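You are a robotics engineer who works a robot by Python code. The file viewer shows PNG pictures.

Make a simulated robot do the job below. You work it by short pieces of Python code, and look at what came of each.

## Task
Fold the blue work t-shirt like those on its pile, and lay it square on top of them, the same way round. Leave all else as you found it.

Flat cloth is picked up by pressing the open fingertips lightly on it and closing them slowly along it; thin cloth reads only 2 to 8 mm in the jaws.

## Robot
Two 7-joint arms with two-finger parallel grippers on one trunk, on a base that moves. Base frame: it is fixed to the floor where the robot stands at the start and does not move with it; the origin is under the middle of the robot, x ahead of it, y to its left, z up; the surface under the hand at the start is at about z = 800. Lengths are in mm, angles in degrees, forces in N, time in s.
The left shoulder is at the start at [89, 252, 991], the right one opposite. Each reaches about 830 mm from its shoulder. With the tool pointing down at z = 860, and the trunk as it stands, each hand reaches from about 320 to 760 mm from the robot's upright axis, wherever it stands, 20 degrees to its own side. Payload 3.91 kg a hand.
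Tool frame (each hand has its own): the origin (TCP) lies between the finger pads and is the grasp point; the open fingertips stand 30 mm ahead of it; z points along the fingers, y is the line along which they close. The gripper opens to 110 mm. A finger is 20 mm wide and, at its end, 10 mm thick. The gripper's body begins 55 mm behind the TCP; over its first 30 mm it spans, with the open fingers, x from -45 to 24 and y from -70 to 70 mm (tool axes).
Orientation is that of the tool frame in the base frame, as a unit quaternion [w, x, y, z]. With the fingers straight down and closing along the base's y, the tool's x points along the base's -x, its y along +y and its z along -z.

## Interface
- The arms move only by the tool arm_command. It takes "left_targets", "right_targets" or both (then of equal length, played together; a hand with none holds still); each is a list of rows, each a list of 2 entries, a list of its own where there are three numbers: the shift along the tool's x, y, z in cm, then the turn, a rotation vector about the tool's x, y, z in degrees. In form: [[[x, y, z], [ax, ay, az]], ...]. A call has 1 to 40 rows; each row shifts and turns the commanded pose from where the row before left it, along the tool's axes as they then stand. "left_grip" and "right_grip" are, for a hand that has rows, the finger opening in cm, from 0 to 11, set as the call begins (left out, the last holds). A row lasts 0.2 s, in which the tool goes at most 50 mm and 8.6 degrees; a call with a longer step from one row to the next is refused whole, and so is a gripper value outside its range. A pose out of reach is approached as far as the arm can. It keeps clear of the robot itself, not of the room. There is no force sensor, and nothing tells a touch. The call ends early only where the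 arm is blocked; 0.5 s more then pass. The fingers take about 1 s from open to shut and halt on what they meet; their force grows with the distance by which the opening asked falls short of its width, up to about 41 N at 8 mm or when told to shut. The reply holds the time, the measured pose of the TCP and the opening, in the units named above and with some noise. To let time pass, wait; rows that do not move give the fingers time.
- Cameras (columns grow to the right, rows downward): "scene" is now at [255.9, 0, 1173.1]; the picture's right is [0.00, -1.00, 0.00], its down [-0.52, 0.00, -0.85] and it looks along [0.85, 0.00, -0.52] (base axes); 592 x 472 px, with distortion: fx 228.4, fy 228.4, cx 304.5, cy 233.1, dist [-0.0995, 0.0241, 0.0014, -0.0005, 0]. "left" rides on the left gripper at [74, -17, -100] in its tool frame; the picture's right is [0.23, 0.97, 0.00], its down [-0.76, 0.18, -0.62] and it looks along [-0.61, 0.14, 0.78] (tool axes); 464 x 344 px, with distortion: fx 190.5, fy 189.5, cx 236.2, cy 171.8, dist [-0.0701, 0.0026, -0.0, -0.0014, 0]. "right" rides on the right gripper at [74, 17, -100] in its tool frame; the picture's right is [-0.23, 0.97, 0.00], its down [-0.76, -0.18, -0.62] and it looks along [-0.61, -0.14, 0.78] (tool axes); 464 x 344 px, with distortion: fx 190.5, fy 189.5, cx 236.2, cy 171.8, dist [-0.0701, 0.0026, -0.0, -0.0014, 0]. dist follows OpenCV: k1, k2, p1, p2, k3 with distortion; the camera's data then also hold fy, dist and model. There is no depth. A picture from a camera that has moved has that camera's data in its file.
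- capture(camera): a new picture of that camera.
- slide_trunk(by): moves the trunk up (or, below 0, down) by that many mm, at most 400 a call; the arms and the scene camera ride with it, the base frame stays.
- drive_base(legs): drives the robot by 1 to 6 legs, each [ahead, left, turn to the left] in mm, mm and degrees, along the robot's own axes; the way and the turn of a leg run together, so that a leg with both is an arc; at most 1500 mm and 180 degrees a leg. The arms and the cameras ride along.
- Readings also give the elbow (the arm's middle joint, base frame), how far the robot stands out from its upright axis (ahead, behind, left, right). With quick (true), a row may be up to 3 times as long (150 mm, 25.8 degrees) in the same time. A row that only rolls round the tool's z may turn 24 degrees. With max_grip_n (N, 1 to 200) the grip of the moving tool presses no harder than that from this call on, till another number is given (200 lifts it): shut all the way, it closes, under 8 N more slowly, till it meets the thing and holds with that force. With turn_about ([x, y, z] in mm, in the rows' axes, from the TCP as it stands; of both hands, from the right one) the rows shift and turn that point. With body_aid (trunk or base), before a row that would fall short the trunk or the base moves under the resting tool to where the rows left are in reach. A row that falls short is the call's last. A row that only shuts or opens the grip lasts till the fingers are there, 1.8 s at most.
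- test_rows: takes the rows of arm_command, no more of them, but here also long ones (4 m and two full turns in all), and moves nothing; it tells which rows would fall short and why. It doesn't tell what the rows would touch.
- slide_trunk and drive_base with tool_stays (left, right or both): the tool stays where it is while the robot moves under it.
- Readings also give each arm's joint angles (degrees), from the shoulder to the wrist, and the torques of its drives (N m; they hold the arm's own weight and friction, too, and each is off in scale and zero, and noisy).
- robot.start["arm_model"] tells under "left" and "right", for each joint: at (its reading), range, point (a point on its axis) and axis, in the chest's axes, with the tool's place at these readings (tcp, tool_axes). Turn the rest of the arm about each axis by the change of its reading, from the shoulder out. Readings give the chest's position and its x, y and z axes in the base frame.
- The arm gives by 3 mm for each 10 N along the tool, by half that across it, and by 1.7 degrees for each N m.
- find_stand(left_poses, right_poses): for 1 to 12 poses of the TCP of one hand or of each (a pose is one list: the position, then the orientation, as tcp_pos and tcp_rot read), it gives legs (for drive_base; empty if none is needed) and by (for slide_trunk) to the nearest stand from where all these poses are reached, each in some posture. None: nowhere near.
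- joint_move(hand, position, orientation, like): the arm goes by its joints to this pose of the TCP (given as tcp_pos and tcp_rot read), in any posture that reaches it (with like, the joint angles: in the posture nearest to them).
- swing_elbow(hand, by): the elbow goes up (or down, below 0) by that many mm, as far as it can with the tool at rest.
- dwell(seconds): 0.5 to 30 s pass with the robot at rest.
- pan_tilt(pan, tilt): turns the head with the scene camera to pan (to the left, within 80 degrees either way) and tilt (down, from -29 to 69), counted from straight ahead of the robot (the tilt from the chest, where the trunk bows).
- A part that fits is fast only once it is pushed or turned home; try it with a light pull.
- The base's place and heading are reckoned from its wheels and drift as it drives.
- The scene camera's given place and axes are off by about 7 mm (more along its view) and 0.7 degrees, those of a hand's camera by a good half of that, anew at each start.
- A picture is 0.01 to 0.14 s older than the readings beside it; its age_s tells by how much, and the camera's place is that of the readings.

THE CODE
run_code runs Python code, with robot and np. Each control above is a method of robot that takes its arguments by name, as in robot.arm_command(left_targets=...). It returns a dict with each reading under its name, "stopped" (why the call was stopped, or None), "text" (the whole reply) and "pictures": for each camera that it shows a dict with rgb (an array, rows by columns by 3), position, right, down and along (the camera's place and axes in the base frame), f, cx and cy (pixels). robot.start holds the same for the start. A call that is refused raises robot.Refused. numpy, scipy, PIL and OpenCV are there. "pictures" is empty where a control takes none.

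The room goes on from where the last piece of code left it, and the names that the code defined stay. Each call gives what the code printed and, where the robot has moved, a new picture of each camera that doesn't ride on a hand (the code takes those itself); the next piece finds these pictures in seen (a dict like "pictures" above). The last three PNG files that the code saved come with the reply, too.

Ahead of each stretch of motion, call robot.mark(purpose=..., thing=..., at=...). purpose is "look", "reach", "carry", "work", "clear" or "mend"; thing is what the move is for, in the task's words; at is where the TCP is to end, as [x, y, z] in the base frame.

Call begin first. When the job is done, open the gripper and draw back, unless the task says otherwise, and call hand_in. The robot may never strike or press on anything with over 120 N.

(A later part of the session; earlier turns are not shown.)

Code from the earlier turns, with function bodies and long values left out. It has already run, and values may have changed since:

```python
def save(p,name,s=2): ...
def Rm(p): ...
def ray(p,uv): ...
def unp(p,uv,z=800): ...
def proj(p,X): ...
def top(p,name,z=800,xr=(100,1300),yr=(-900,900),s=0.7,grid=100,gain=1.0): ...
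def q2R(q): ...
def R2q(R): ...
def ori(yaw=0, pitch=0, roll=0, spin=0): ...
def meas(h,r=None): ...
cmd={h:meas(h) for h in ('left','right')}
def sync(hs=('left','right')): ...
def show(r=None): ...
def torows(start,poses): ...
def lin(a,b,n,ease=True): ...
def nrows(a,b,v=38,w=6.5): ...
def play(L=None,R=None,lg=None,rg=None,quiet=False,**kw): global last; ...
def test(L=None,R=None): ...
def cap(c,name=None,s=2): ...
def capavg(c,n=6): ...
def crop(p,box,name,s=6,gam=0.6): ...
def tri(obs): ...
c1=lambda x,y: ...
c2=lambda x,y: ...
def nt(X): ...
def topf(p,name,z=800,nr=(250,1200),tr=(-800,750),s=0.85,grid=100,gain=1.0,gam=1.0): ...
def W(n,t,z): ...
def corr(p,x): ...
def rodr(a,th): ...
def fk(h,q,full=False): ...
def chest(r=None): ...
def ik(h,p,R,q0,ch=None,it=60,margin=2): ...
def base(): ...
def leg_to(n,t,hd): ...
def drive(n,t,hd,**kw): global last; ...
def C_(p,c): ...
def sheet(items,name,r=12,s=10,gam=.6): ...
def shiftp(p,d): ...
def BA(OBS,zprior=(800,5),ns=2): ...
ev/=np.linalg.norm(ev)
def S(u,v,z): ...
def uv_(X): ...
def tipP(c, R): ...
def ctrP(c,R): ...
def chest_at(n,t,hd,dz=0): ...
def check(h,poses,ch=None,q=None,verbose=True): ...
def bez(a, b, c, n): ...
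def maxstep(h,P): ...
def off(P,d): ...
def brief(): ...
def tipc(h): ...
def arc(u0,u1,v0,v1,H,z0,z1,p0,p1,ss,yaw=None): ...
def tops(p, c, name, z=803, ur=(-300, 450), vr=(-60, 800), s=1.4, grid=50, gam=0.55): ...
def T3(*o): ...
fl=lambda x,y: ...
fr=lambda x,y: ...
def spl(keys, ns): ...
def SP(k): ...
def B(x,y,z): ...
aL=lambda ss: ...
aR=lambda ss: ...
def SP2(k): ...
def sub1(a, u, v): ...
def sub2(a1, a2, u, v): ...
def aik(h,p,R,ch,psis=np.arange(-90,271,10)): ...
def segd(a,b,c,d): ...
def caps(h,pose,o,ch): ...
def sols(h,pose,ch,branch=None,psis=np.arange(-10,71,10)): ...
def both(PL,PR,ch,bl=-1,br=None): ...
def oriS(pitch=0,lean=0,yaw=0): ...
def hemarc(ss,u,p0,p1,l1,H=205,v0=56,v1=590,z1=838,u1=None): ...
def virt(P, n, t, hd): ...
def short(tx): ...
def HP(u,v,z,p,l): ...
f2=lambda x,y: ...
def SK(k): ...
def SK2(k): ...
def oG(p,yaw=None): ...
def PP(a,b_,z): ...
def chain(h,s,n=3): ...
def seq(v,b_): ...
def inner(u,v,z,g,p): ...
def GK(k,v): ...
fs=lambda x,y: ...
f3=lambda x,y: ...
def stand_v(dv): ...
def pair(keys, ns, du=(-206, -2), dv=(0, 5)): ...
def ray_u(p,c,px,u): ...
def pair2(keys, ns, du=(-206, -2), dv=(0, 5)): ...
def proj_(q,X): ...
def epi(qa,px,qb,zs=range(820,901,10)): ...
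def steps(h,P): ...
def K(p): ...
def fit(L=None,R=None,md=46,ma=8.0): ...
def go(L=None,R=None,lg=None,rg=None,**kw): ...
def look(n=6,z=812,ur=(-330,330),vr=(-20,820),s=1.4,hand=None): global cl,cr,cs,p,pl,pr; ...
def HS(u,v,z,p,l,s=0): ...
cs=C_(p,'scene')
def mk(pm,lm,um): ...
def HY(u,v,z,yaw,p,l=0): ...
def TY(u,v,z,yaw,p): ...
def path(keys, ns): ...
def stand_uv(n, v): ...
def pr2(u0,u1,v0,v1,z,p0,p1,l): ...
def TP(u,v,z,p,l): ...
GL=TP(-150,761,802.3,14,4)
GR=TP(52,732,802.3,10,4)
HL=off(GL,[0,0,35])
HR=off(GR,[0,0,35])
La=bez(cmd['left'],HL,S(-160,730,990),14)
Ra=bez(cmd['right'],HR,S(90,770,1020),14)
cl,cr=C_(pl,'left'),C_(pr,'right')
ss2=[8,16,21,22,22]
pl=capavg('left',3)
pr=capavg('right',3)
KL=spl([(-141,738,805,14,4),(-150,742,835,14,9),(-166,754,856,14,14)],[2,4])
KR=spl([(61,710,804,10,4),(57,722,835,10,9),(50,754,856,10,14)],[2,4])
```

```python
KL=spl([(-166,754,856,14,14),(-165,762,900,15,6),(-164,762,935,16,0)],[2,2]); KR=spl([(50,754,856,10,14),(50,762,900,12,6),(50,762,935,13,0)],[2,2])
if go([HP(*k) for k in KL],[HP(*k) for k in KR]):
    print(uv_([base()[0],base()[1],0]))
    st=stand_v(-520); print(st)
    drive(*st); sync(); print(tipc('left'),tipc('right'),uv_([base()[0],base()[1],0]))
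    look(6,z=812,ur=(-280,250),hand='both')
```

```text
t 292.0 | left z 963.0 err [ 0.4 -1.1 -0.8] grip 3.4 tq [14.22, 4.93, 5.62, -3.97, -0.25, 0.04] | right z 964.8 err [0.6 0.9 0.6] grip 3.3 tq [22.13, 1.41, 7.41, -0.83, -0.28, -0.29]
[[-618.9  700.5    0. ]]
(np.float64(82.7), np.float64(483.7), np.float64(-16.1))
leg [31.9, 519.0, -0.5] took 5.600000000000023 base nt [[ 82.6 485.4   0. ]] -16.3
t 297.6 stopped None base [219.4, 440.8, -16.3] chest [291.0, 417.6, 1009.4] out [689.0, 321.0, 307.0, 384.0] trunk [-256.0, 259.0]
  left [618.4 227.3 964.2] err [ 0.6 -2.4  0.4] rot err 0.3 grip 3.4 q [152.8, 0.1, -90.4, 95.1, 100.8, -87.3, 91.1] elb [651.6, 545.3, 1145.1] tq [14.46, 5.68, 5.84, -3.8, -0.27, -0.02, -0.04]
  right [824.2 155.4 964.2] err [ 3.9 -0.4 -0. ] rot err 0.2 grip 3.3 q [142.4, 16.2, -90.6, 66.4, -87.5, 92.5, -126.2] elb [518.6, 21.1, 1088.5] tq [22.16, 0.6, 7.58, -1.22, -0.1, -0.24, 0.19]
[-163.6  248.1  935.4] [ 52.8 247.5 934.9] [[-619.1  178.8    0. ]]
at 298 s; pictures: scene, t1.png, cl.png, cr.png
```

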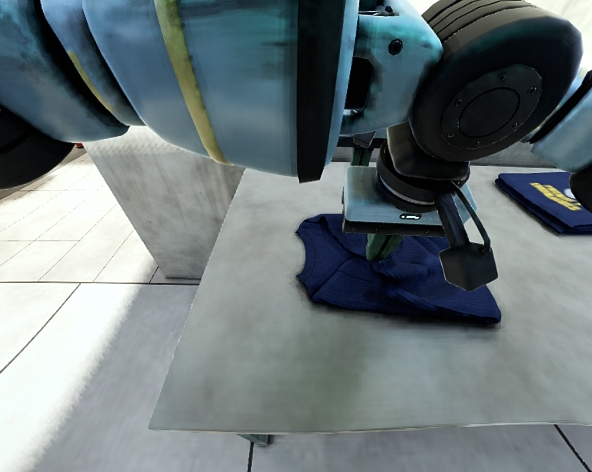

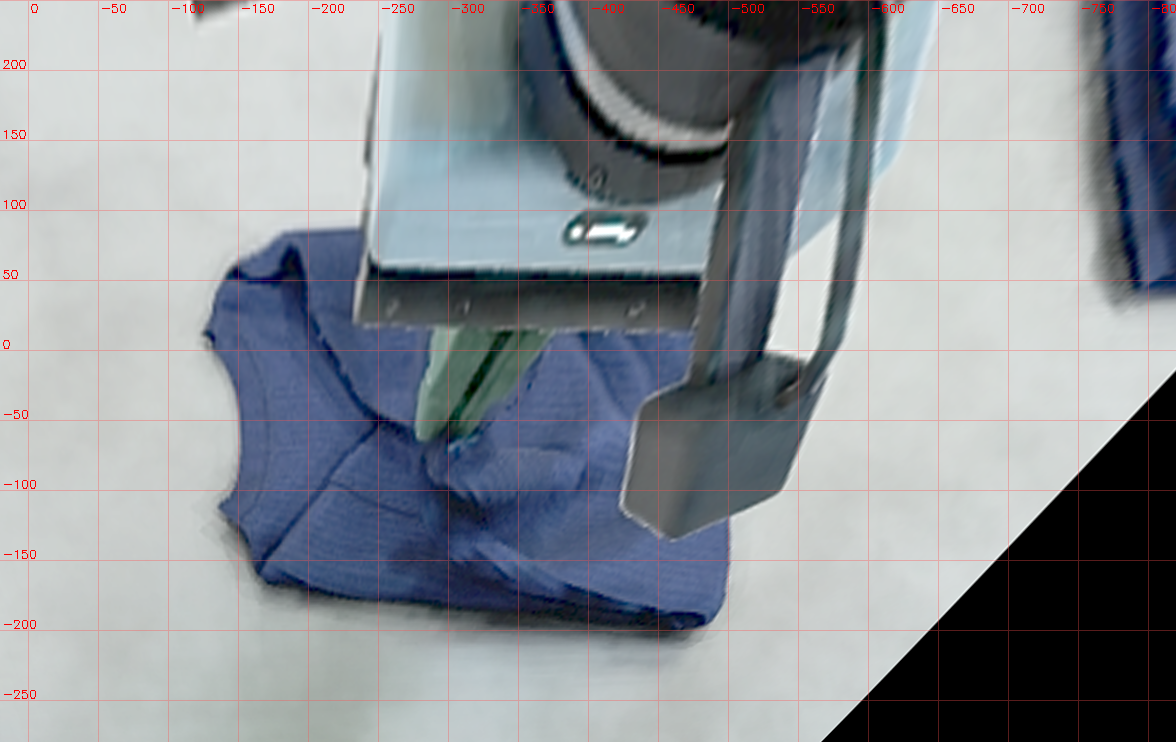

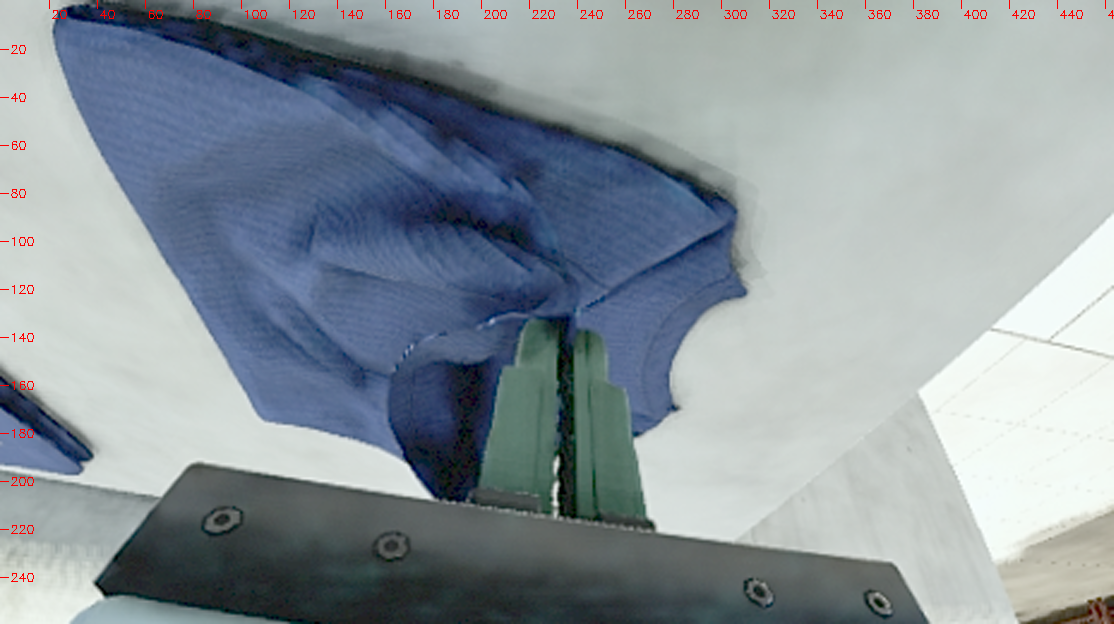

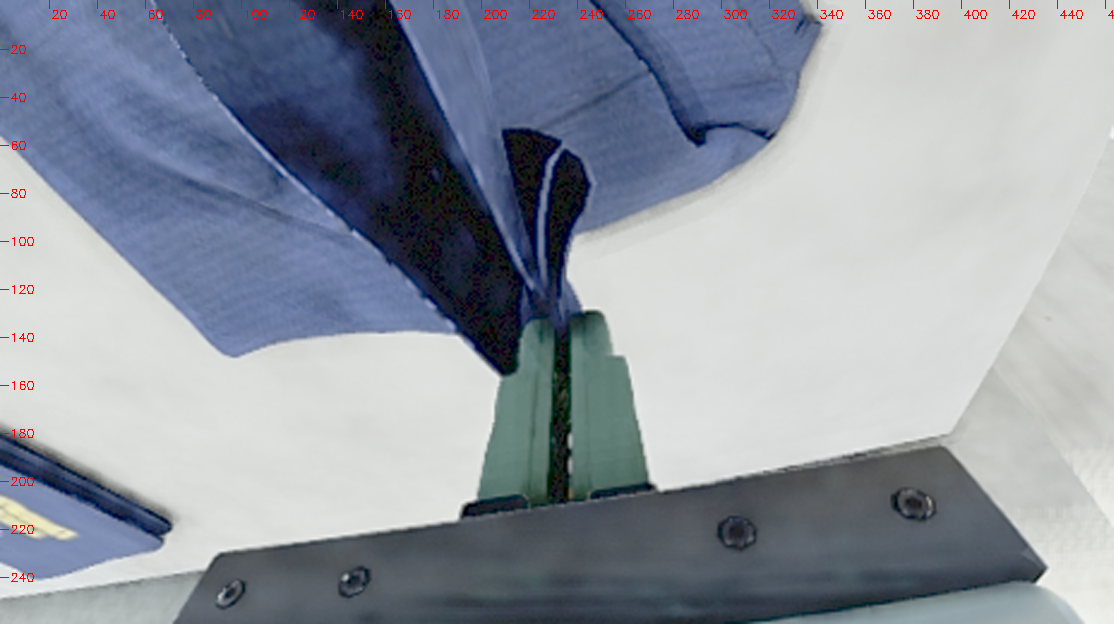

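```python
cl,cr=C_(pl,'left'),C_(pr,'right')
print('near sh',T3((cs,(311,301)),(cl,(306,87))),'near tip',T3((cs,(297,277)),(cl,(310,122))),'far tip',T3((cs,(296,232)),(cl,(282,170)),(cr,(342,10))),'far sh',T3((cs,(302,220)),(cr,(322,57))))
KL=spl([(-164,248,935,16,0),(-160,212,880,15,-8),(-158,194,832,14,-16)],[3,3]); KR=spl([(52,248,935,13,0),(55,204,880,12,-6),(57,184,834,10,-12)],[3,3])
if go([HP(*k) for k in KL],[HP(*k) for k in KR]):
    look(6,z=818,ur=(-280,250),hand='both')
```

```text
near sh (array([-160.5,  165.8,  808.2]), [1.3, 1.3]) near tip (array([-116.5,  138.6,  816.7]), [1.2, 1.2]) far tip (array([ 15.5, 125.7, 809.1]), [1.1, 2.3, 3.3]) far sh (array([ 61.8, 138.5, 807.1]), [0.6, 0.6])
t 299.7 | left z 857.3 err [ 0.4  0.5 -2.7] grip 3.4 tq [15.54, 0.31, 6.18, -2.22, -0.13, 0.13] | right z 862.9 err [-1.6 -0.3  0. ] grip 3.3 tq [22.35, 1.61, 6.4, -0.86, -0.22, -0.16]
at 300 s; pictures: scene, t1.png, cl.png, cr.png
```

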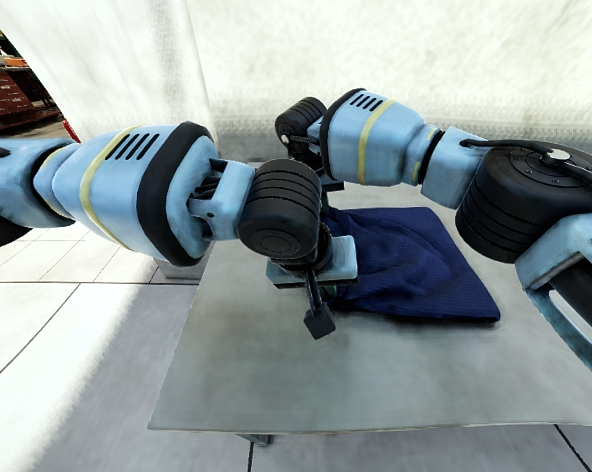

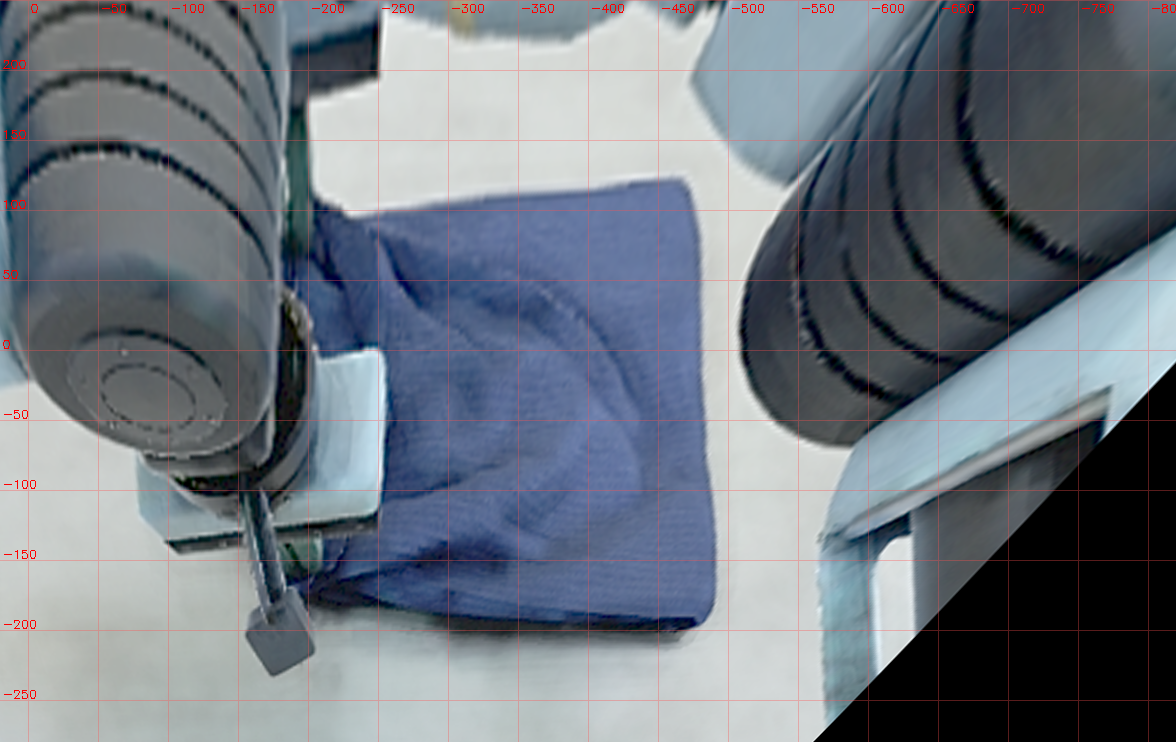

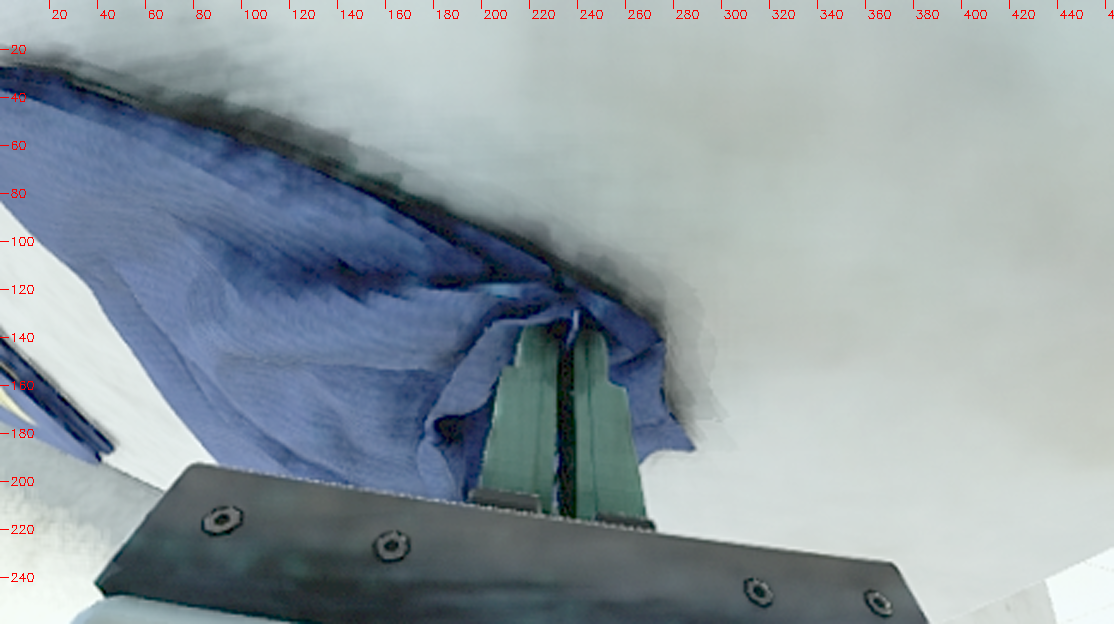

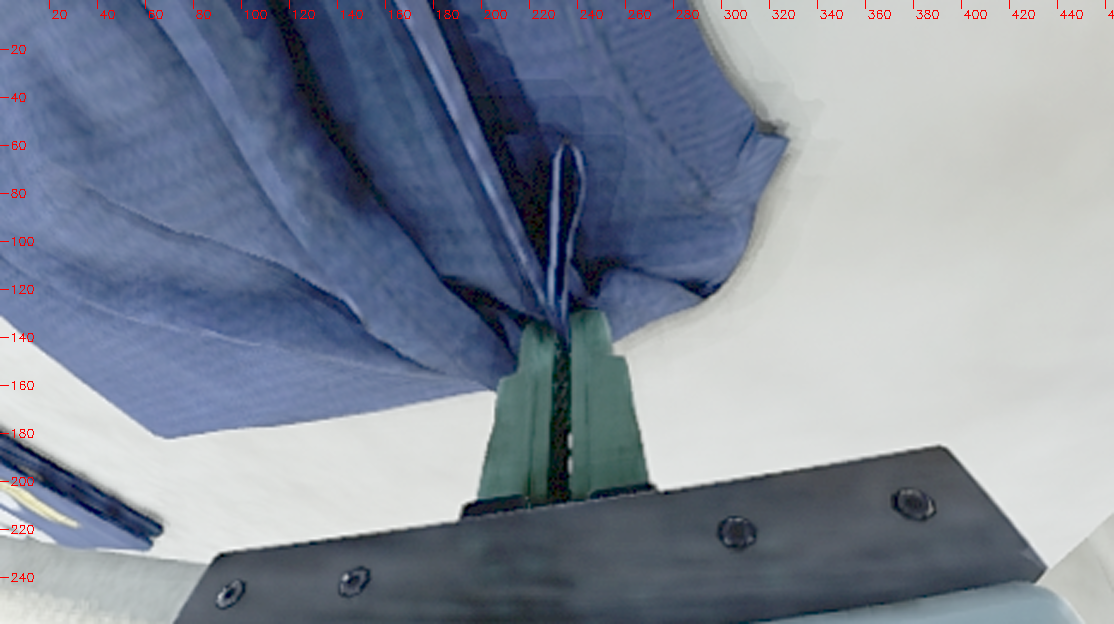

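```python
robot.mark(purpose='clear',thing='hem of the blue work t-shirt',at=list(map(float,S(-150,180,915))))
KL=spl([(-158,194,832,14,-16),(-158,192,826,14,-16),(-158,176,822,14,-12),(-157,160,826,14,-4),(-150,168,885,16,0)],[1,2,2,3])
KR=spl([(57,184,834,10,-12),(57,182,827,10,-11),(57,166,823,10,-5),(57,150,826,10,2),(58,160,885,13,2)],[1,2,2,3])
L=[HP(*k) for k in KL]; R=[HP(*k) for k in KR]
print(test(L,R)[:200])
if go(L[:1],R[:1]) and go([L[0]]+L[1:],[R[0]]+R[1:],3.0,3.0):
    look(6,z=818,ur=(-280,250),hand='both')
```

```text
every row is in reach
t 300.4 | left z 851.3 err [ 2.5 -0.1 -2.7] grip 3.4 tq [15.66, 1.68, 6.37, -1.79, -0.11, 0.1] | right z 856.0 err [-2.3 -0.4 -0. ] grip 3.3 tq [22.54, 0.37, 5.77, -0.77, -0.14, -0.25]
t 302.9 | left z 909.9 err [ 0.4 -2.  -3.9] grip 30.0 tq [15.45, 3.51, 5.6, -3.01, -0.35, 0.02] | right z 913.7 err [-1.2  0.2 -0.5] grip 30.4 tq [22.31, 0.98, 6.65, -1.34, -0.04, -0.31]
at 303 s; pictures: scene, t1.png, cl.png, cr.png
```

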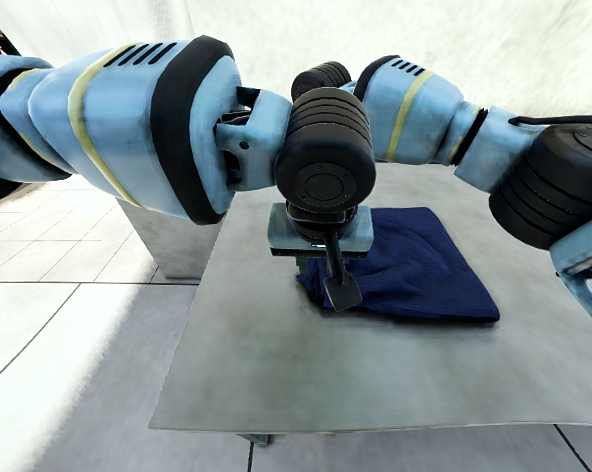

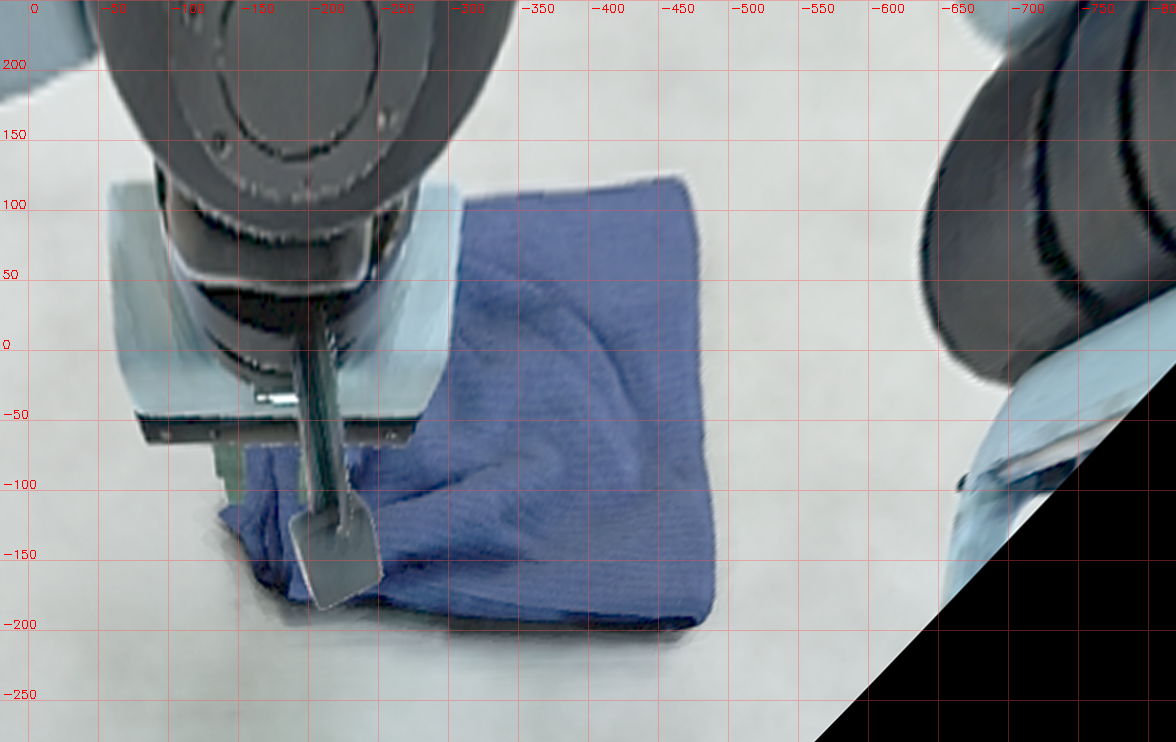

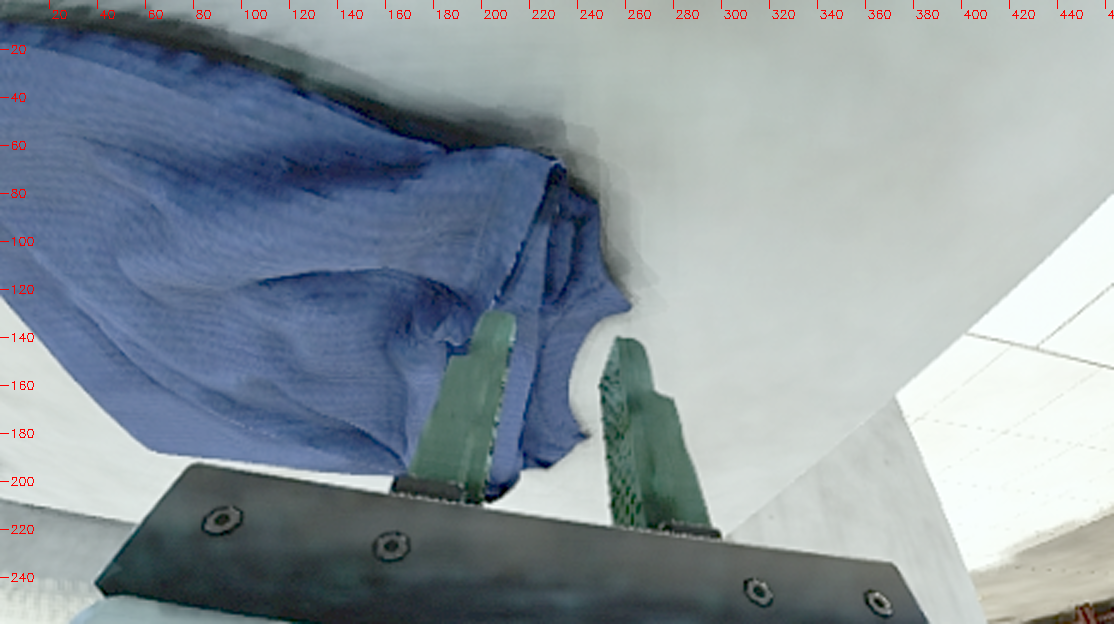

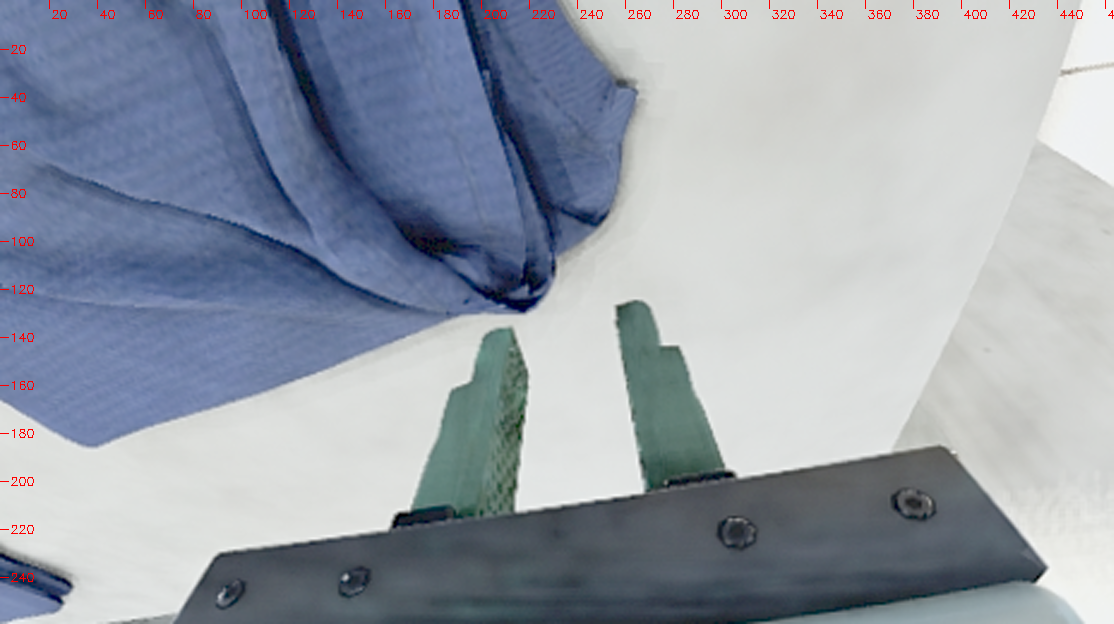

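```python
pl=capavg('left',10); pr=capavg('right',10); cl,cr=C_(pl,'left'),C_(pr,'right')
_=tops(pl,'left','t2.png',822,(-230,150),(100,520),2.4,gam=.42)
_=tops(pr,'right','t3.png',822,(-230,150),(100,520),2.4,gam=.42)
crop(pr,(60,0,280,150),'c3.png',5,.4)
print('fold far',T3((cs,(428,208)),(cl,(63,187)),(cr,(37,185))))
print('hem far',T3((cl,(205,208)),(cr,(217,129))))
print('near corner',T3((cs,(325,308)),(cl,(231,66))))
```

```text
fold far (array([103.2, 458.5, 829.4]), [0.9, 1.5, 0.9])
hem far (array([ 80. , 183.6, 836.2]), [1.4, 1.4])
near corner (array([-182.8,  187.2,  825.9]), [2.4, 2.4])
at 303 s; pictures: t2.png, t3.png, c3.png
```

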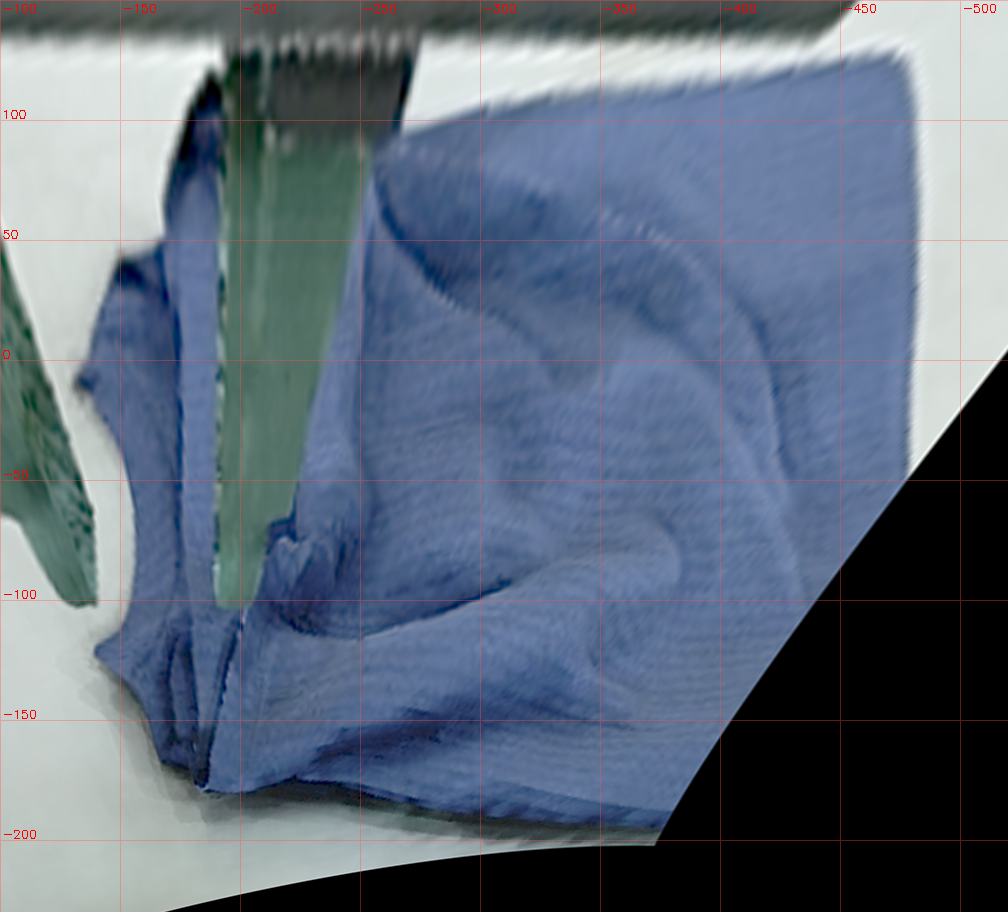

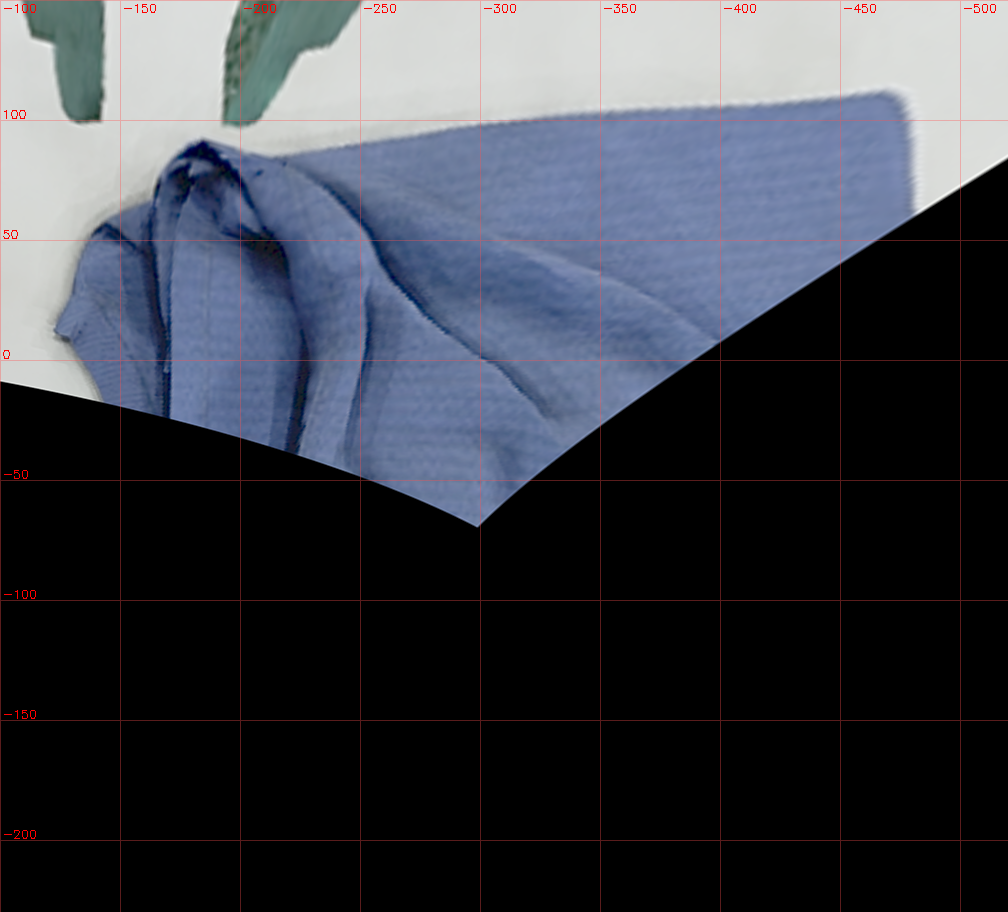

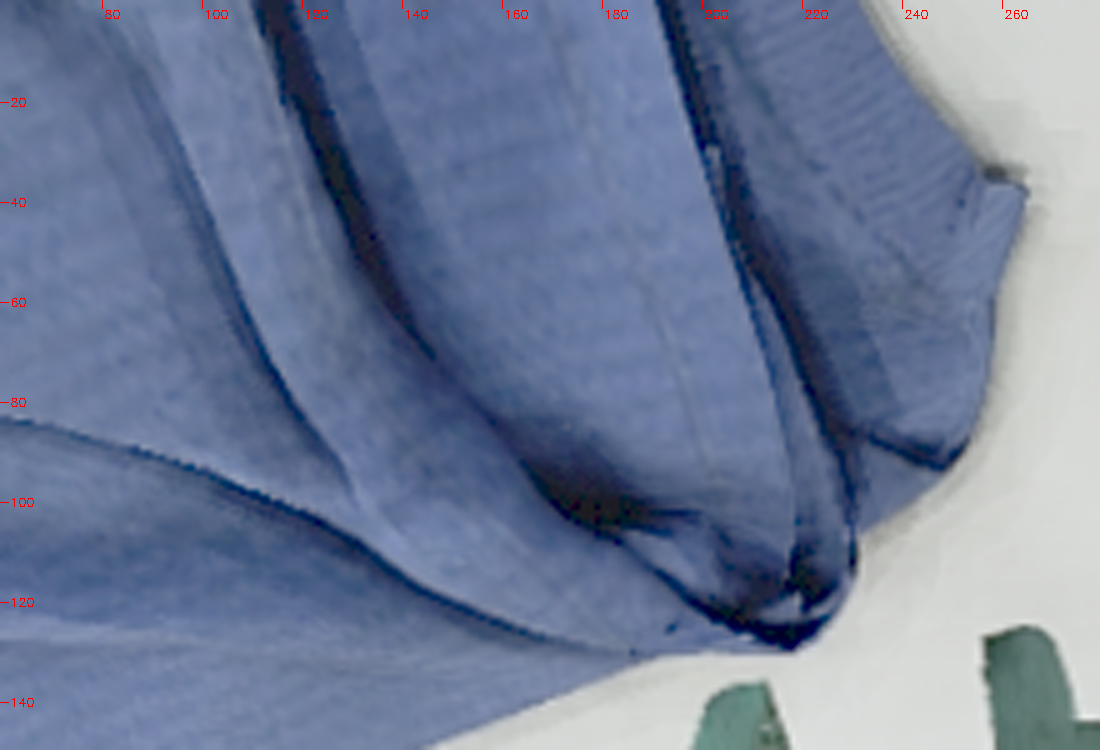

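```python
def jaw(u,vL,zL,vR,zR,p):
    # pose with the left pad's tip at (vL,zL) and the right pad's tip at (vR,zR); gives pose and opening
    g=np.hypot(vR-vL,zR-zL); l=-np.degrees(np.arctan2((zR-zL)/np.cos(np.radians(p)),vR-vL))
    return TP(u-10,(vL+vR)/2,(zL+zR)/2,p,l),g/10
def jawl(u,vR,zR,g,l,p):
    return TP(u-10,vR-g/2*np.cos(np.radians(l)),zR+g/2*np.sin(np.radians(l))*np.cos(np.radians(p)),p,l),g/10
NL,gl=jaw(-146,143,801.5,208,809,14); F0,g0=jaw(44,121,802.5,230,817,10); F1,g1=jaw(44,121,801.5,188,811,10)
print(gl,g0,g1,[np.degrees(np.arcsin(P[1].apply([0,0,1])@-ev)) for P in (NL,F0,F1)])
La=lin(cmd['left'],off(NL,[0,0,30]),4)+lin(off(NL,[0,0,30]),NL,3); Ra=lin(cmd['right'],off(F0,[0,0,35]),4)+lin(off(F0,[0,0,35]),F0,3)
Lc=[jawl(-146,208,809,g,-7,14)[0] for g in (44,22,8)]; Rc=[jawl(44,188,811,g,-8,10)[0] for g in (45,23,8)]
print(test(La+[NL]+Lc,Ra+[F1]+Rc)[:500])
```

```text
6.543126164151201 10.996022007980887 6.7670155903470475 [np.float64(-6.781592707412795), np.float64(-7.6929317247594815), np.float64(-8.193050894229954)]
every row is in reach
at 303 s; pictures: scene
```

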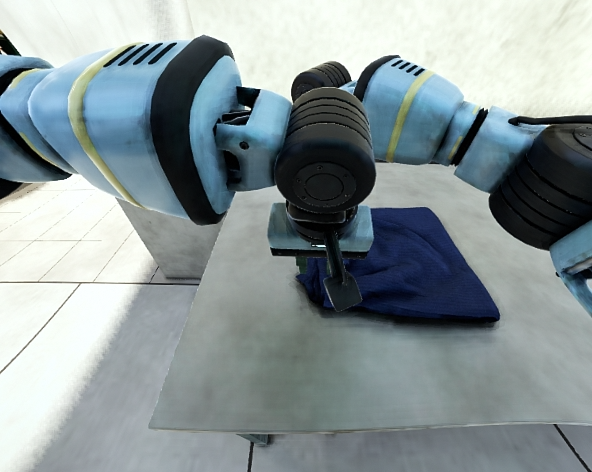

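```python
robot.mark(purpose='reach',thing='collar end of the folded blue work t-shirt',at=list(map(float,NL[0])))
if go(La,Ra,gl,11.0):
    print(tipc('left'),tipc('right'))
    Fa,ga=jaw(44,121,802.5,209,816,10); Fb,gb=jaw(44,121,802,188,815,10)
    go(R=[Fa,Fa],rg=ga); go(R=[Fb,F1],rg=g1); print(tipc('left'),tipc('right'))
    pl=capavg('left',4); crop(pl,(60,0,400,230),'c2.png',3,.42); pr=capavg('right',4); crop(pr,(60,0,400,230),'c3.png',3,.42)
```

```text
t 304.8 | left z 837.5 err [-0.3  0.9  0.9] grip 65.1 tq [14.12, 1.88, 5.26, -1.64, -0.23, -0.04] | right z 840.4 err [-1.  -0.4 -0.4] grip 110.2 tq [21.97, 1.65, 6.75, -0.43, -0.17, -0.22]
[-146.8  174.9  808.6] [ 43.1 176.2 811.1]
t 306.2 | left z 837.1 err [0.2 0.4 0.5] grip 65.1 tq [14.47, 1.18, 5.12, -2.08, -0.23, -0.12] | right z 840.8 err [-1.  -1.3  0.6] grip 88.9 tq [22.89, 0.85, 6.58, -1.04, -0.09, -0.21]
t 307.3 | left z 837.2 err [0.2 0.6 0.6] grip 65.2 tq [14.1, 1.36, 4.94, -2.05, -0.19, -0.12] | right z 837.9 err [-0.3 -1.9  0.7] grip 68.0 tq [22.51, 0.77, 6.24, -0.8, -0.13, -0.12]
[-146.3  175.1  808.3] [ 44.2 156.6 808.7]
at 307 s; pictures: scene, c2.png, c3.png
```

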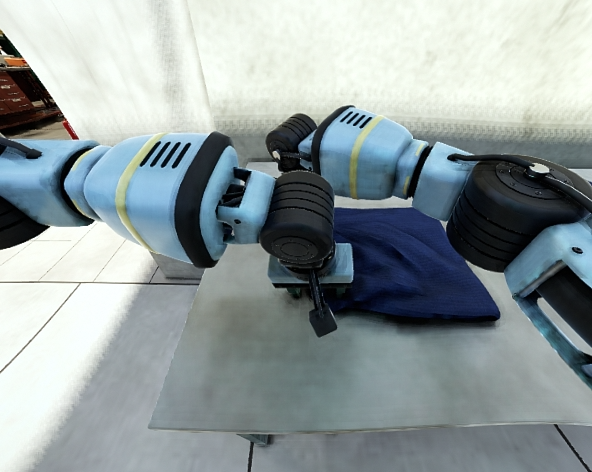

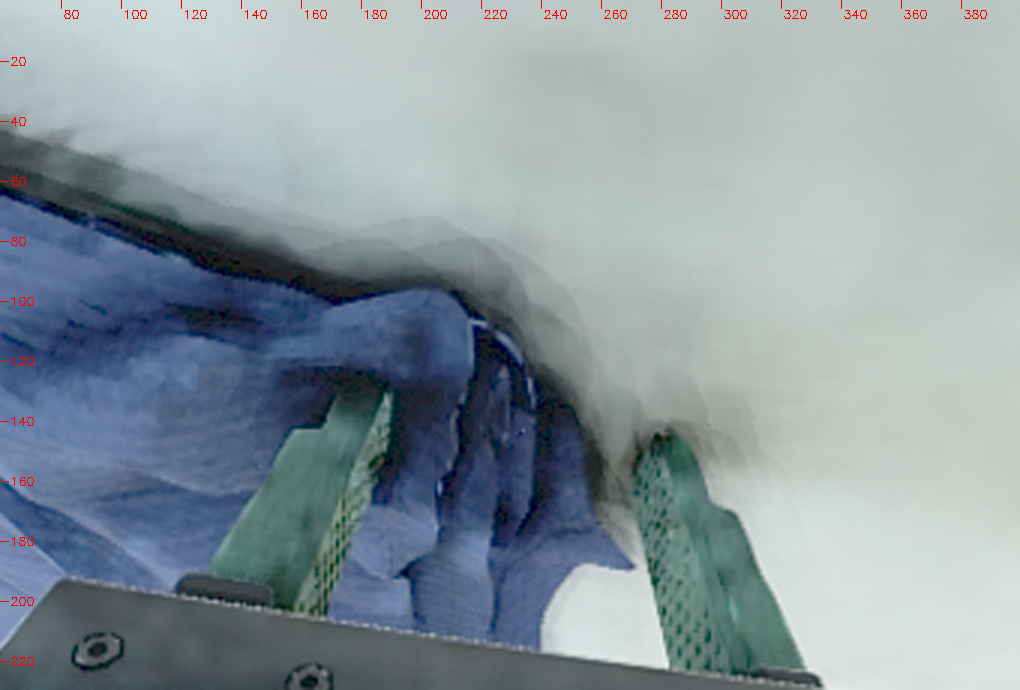

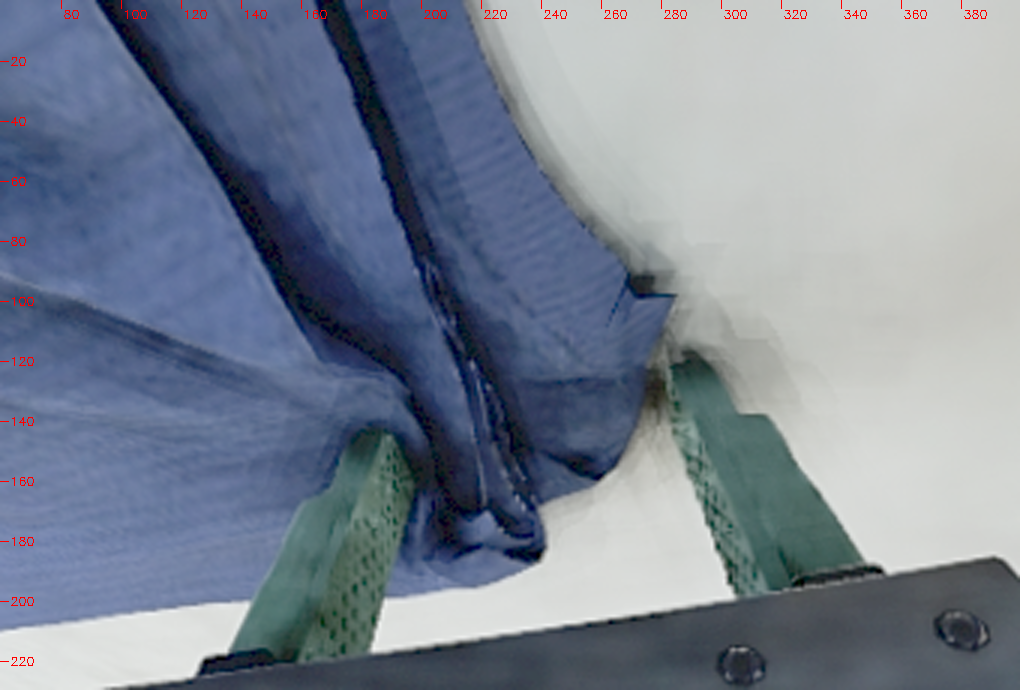

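```python
Fu,gu=jaw(44,121,803,190,824,10); Fv,gv=jaw(44,121,803,208,822,10); Fw,gw=jaw(44,121,802,208,813,10)
go(R=[Fu,Fv,Fv,Fw],rg=gw)
go(R=[F1,F1],rg=g1)
pr=capavg('right',4); crop(pr,(60,0,400,230),'c1.png',3,.42)
for g,k in ((45,1),(24,1),(0,3)):
    ge=max(g,8)
    go([jawl(-146,208,809,ge,-7,14)[0]]*k,[jawl(44,189,811,ge,-8,10)[0]]*k,g/10,g/10)
print(tipc('left'),tipc('right'))
pl=capavg('left',4); crop(pl,(60,0,400,230),'c2.png',3,.42); pr=capavg('right',4); crop(pr,(60,0,400,230),'c3.png',3,.42)
```

```text
t 308.9 | left z 836.6 err [1.  1.4 0. ] grip 65.2 tq [14.35, 1.01, 4.91, -2.07, -0.18, -0.21] | right z 839.0 err [-1.4  1.   0.5] grip 88.0 tq [21.96, 1.01, 6.57, -0.27, -0.04, -0.25]
t 309.6 | left z 836.5 err [ 1.   1.  -0.1] grip 65.2 tq [14.09, 1.27, 4.9, -1.67, -0.12, -0.18] | right z 836.9 err [-3.4 -0.4 -0.3] grip 68.1 tq [21.91, 0.87, 6.3, -0.54, -0.03, -0.18]
t 310.6 | left z 837.3 err [ 1.4 -0.4 -0.4] grip 45.4 tq [14.29, 1.43, 4.88, -1.75, -0.12, -0.09] | right z 838.4 err [-2.8 -0.7 -0.5] grip 45.3 tq [21.65, 0.49, 6.62, -1.06, -0.06, -0.28]
t 311.5 | left z 837.3 err [-0.3  0.9 -1.6] grip 23.2 tq [14.32, 0.31, 4.97, -1.87, 0.09, -0.01] | right z 841.0 err [-1.5 -0.1  0.7] grip 23.0 tq [21.25, 0.25, 6.28, -0.71, -0.19, -0.25]
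t 312.6 | left z 839.8 err [ 0.2  1.4 -0. ] grip 6.9 tq [13.83, 0.98, 5.01, -0.99, 0.15, 0.08] | right z 842.9 err [-3.4 -1.8  1.5] grip 8.4 tq [20.71, 0.59, 6.2, -0.66, -0.02, 0.01]
[-146.4  202.8  811. ] [ 41.2 187.8 813.7]
at 313 s; pictures: scene, c1.png, c2.png, c3.png
```

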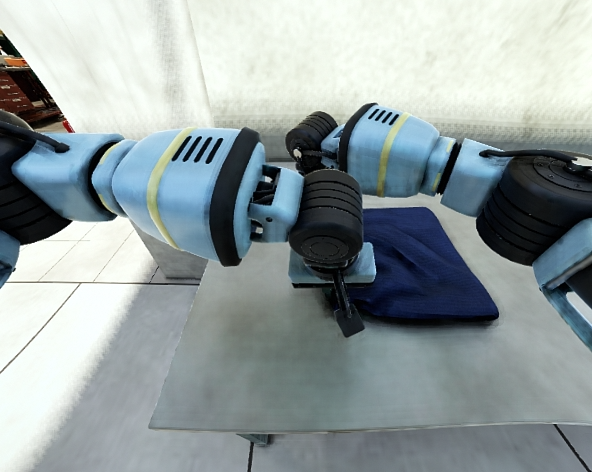

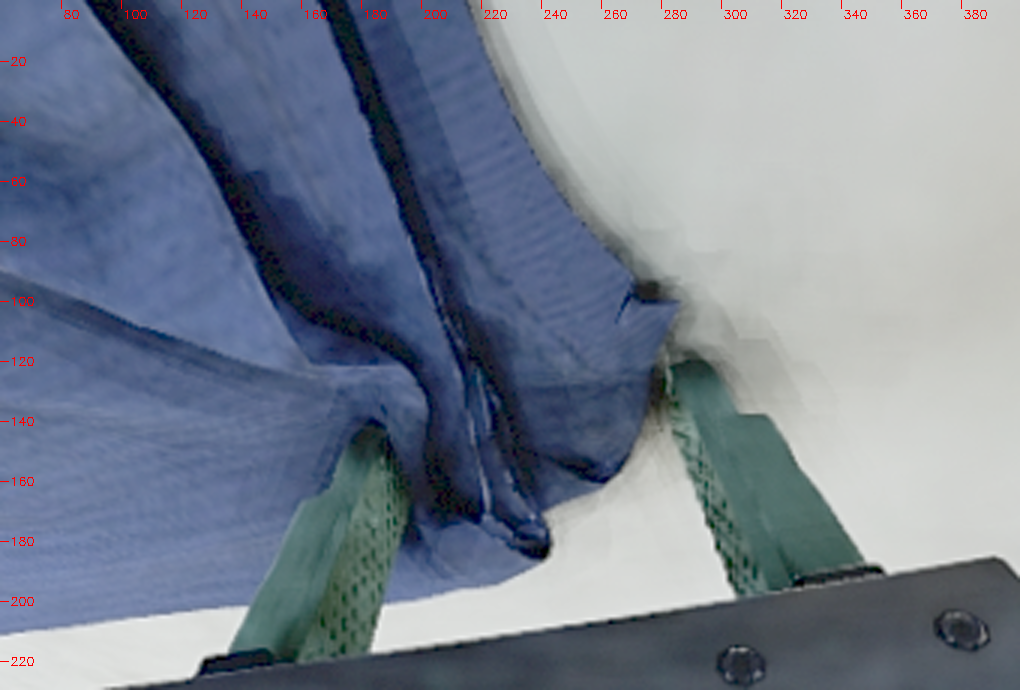

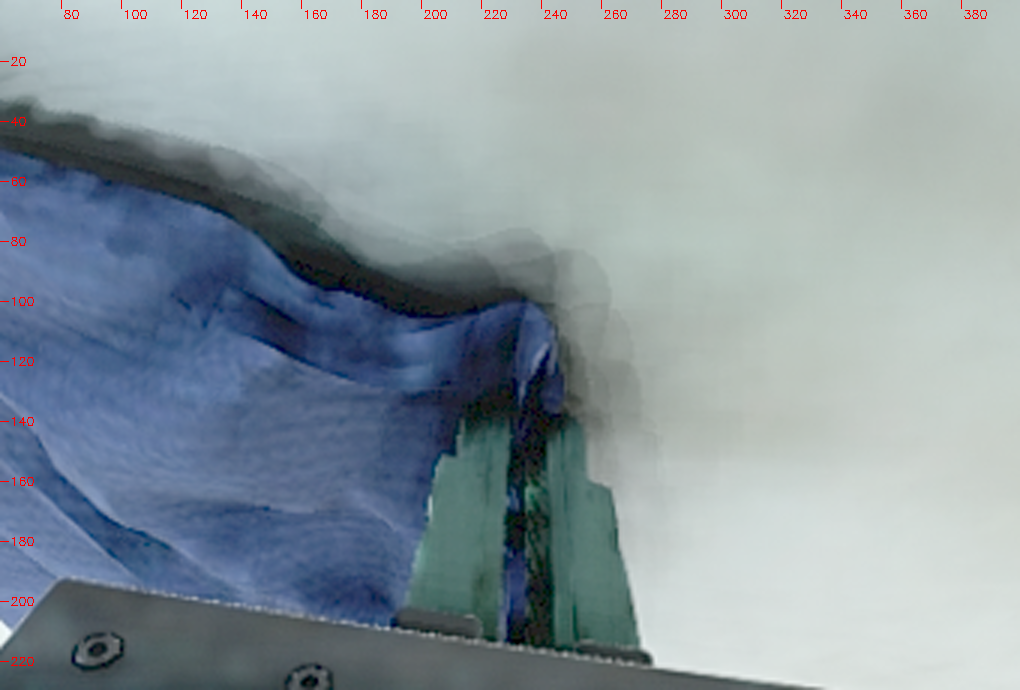

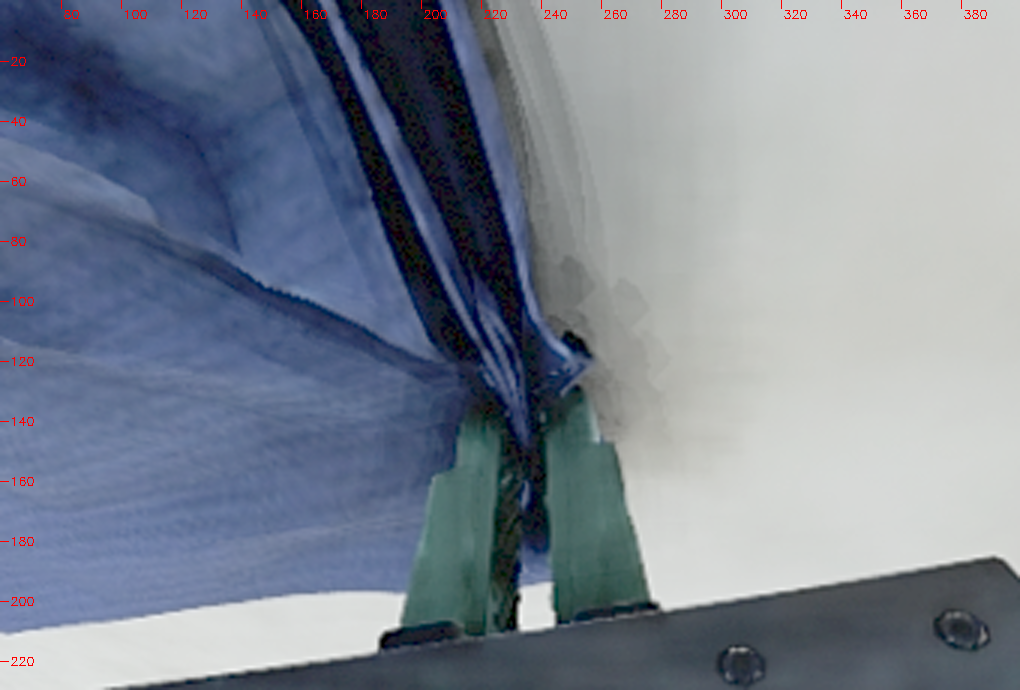

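```python
sync(); a=tipc('left'); b=tipc('right')
KL=spl([(a[0],a[1],a[2],14,-7),(-144,222,870,16,-12),(-136,262,960,21,-6),(-120,268,1040,26,6)],[3,3,3])
KR=spl([(b[0],b[1],b[2],10,-8),(48,212,870,13,-12),(60,258,960,19,-6),(78,268,1040,25,6)],[3,3,3])
L=[HP(*k) for k in KL]; R=[HP(*k) for k in KR]; print(test(L,R)[:300])
robot.mark(purpose='carry',thing='folded blue work t-shirt to its pile',at=list(map(float,PP(40,290,880))))
if go(L[:5],R[:5]):
    p=capavg('scene',4); crop(p,(230,130,560,370),'c1.png',3.3,.42)
    pl=capavg('left',4); crop(pl,(0,0,400,230),'c2.png',2.6,.42); pr=capavg('right',4); crop(pr,(0,0,400,230),'c3.png',2.6,.42)
```

```text
every row is in reach
t 314.4 | left z 955.6 err [ 2.4  0.7 -1.8] grip 6.2 tq [14.59, 4.14, 5.93, -3.34, -0.41, 0.1] | right z 951.4 err [ 0.2  0.8 -6.2] grip 7.8 tq [23.43, 0.94, 7.5, -1.74, -0.28, -0.11]
at 315 s; pictures: scene, c1.png, c2.png, c3.png
```

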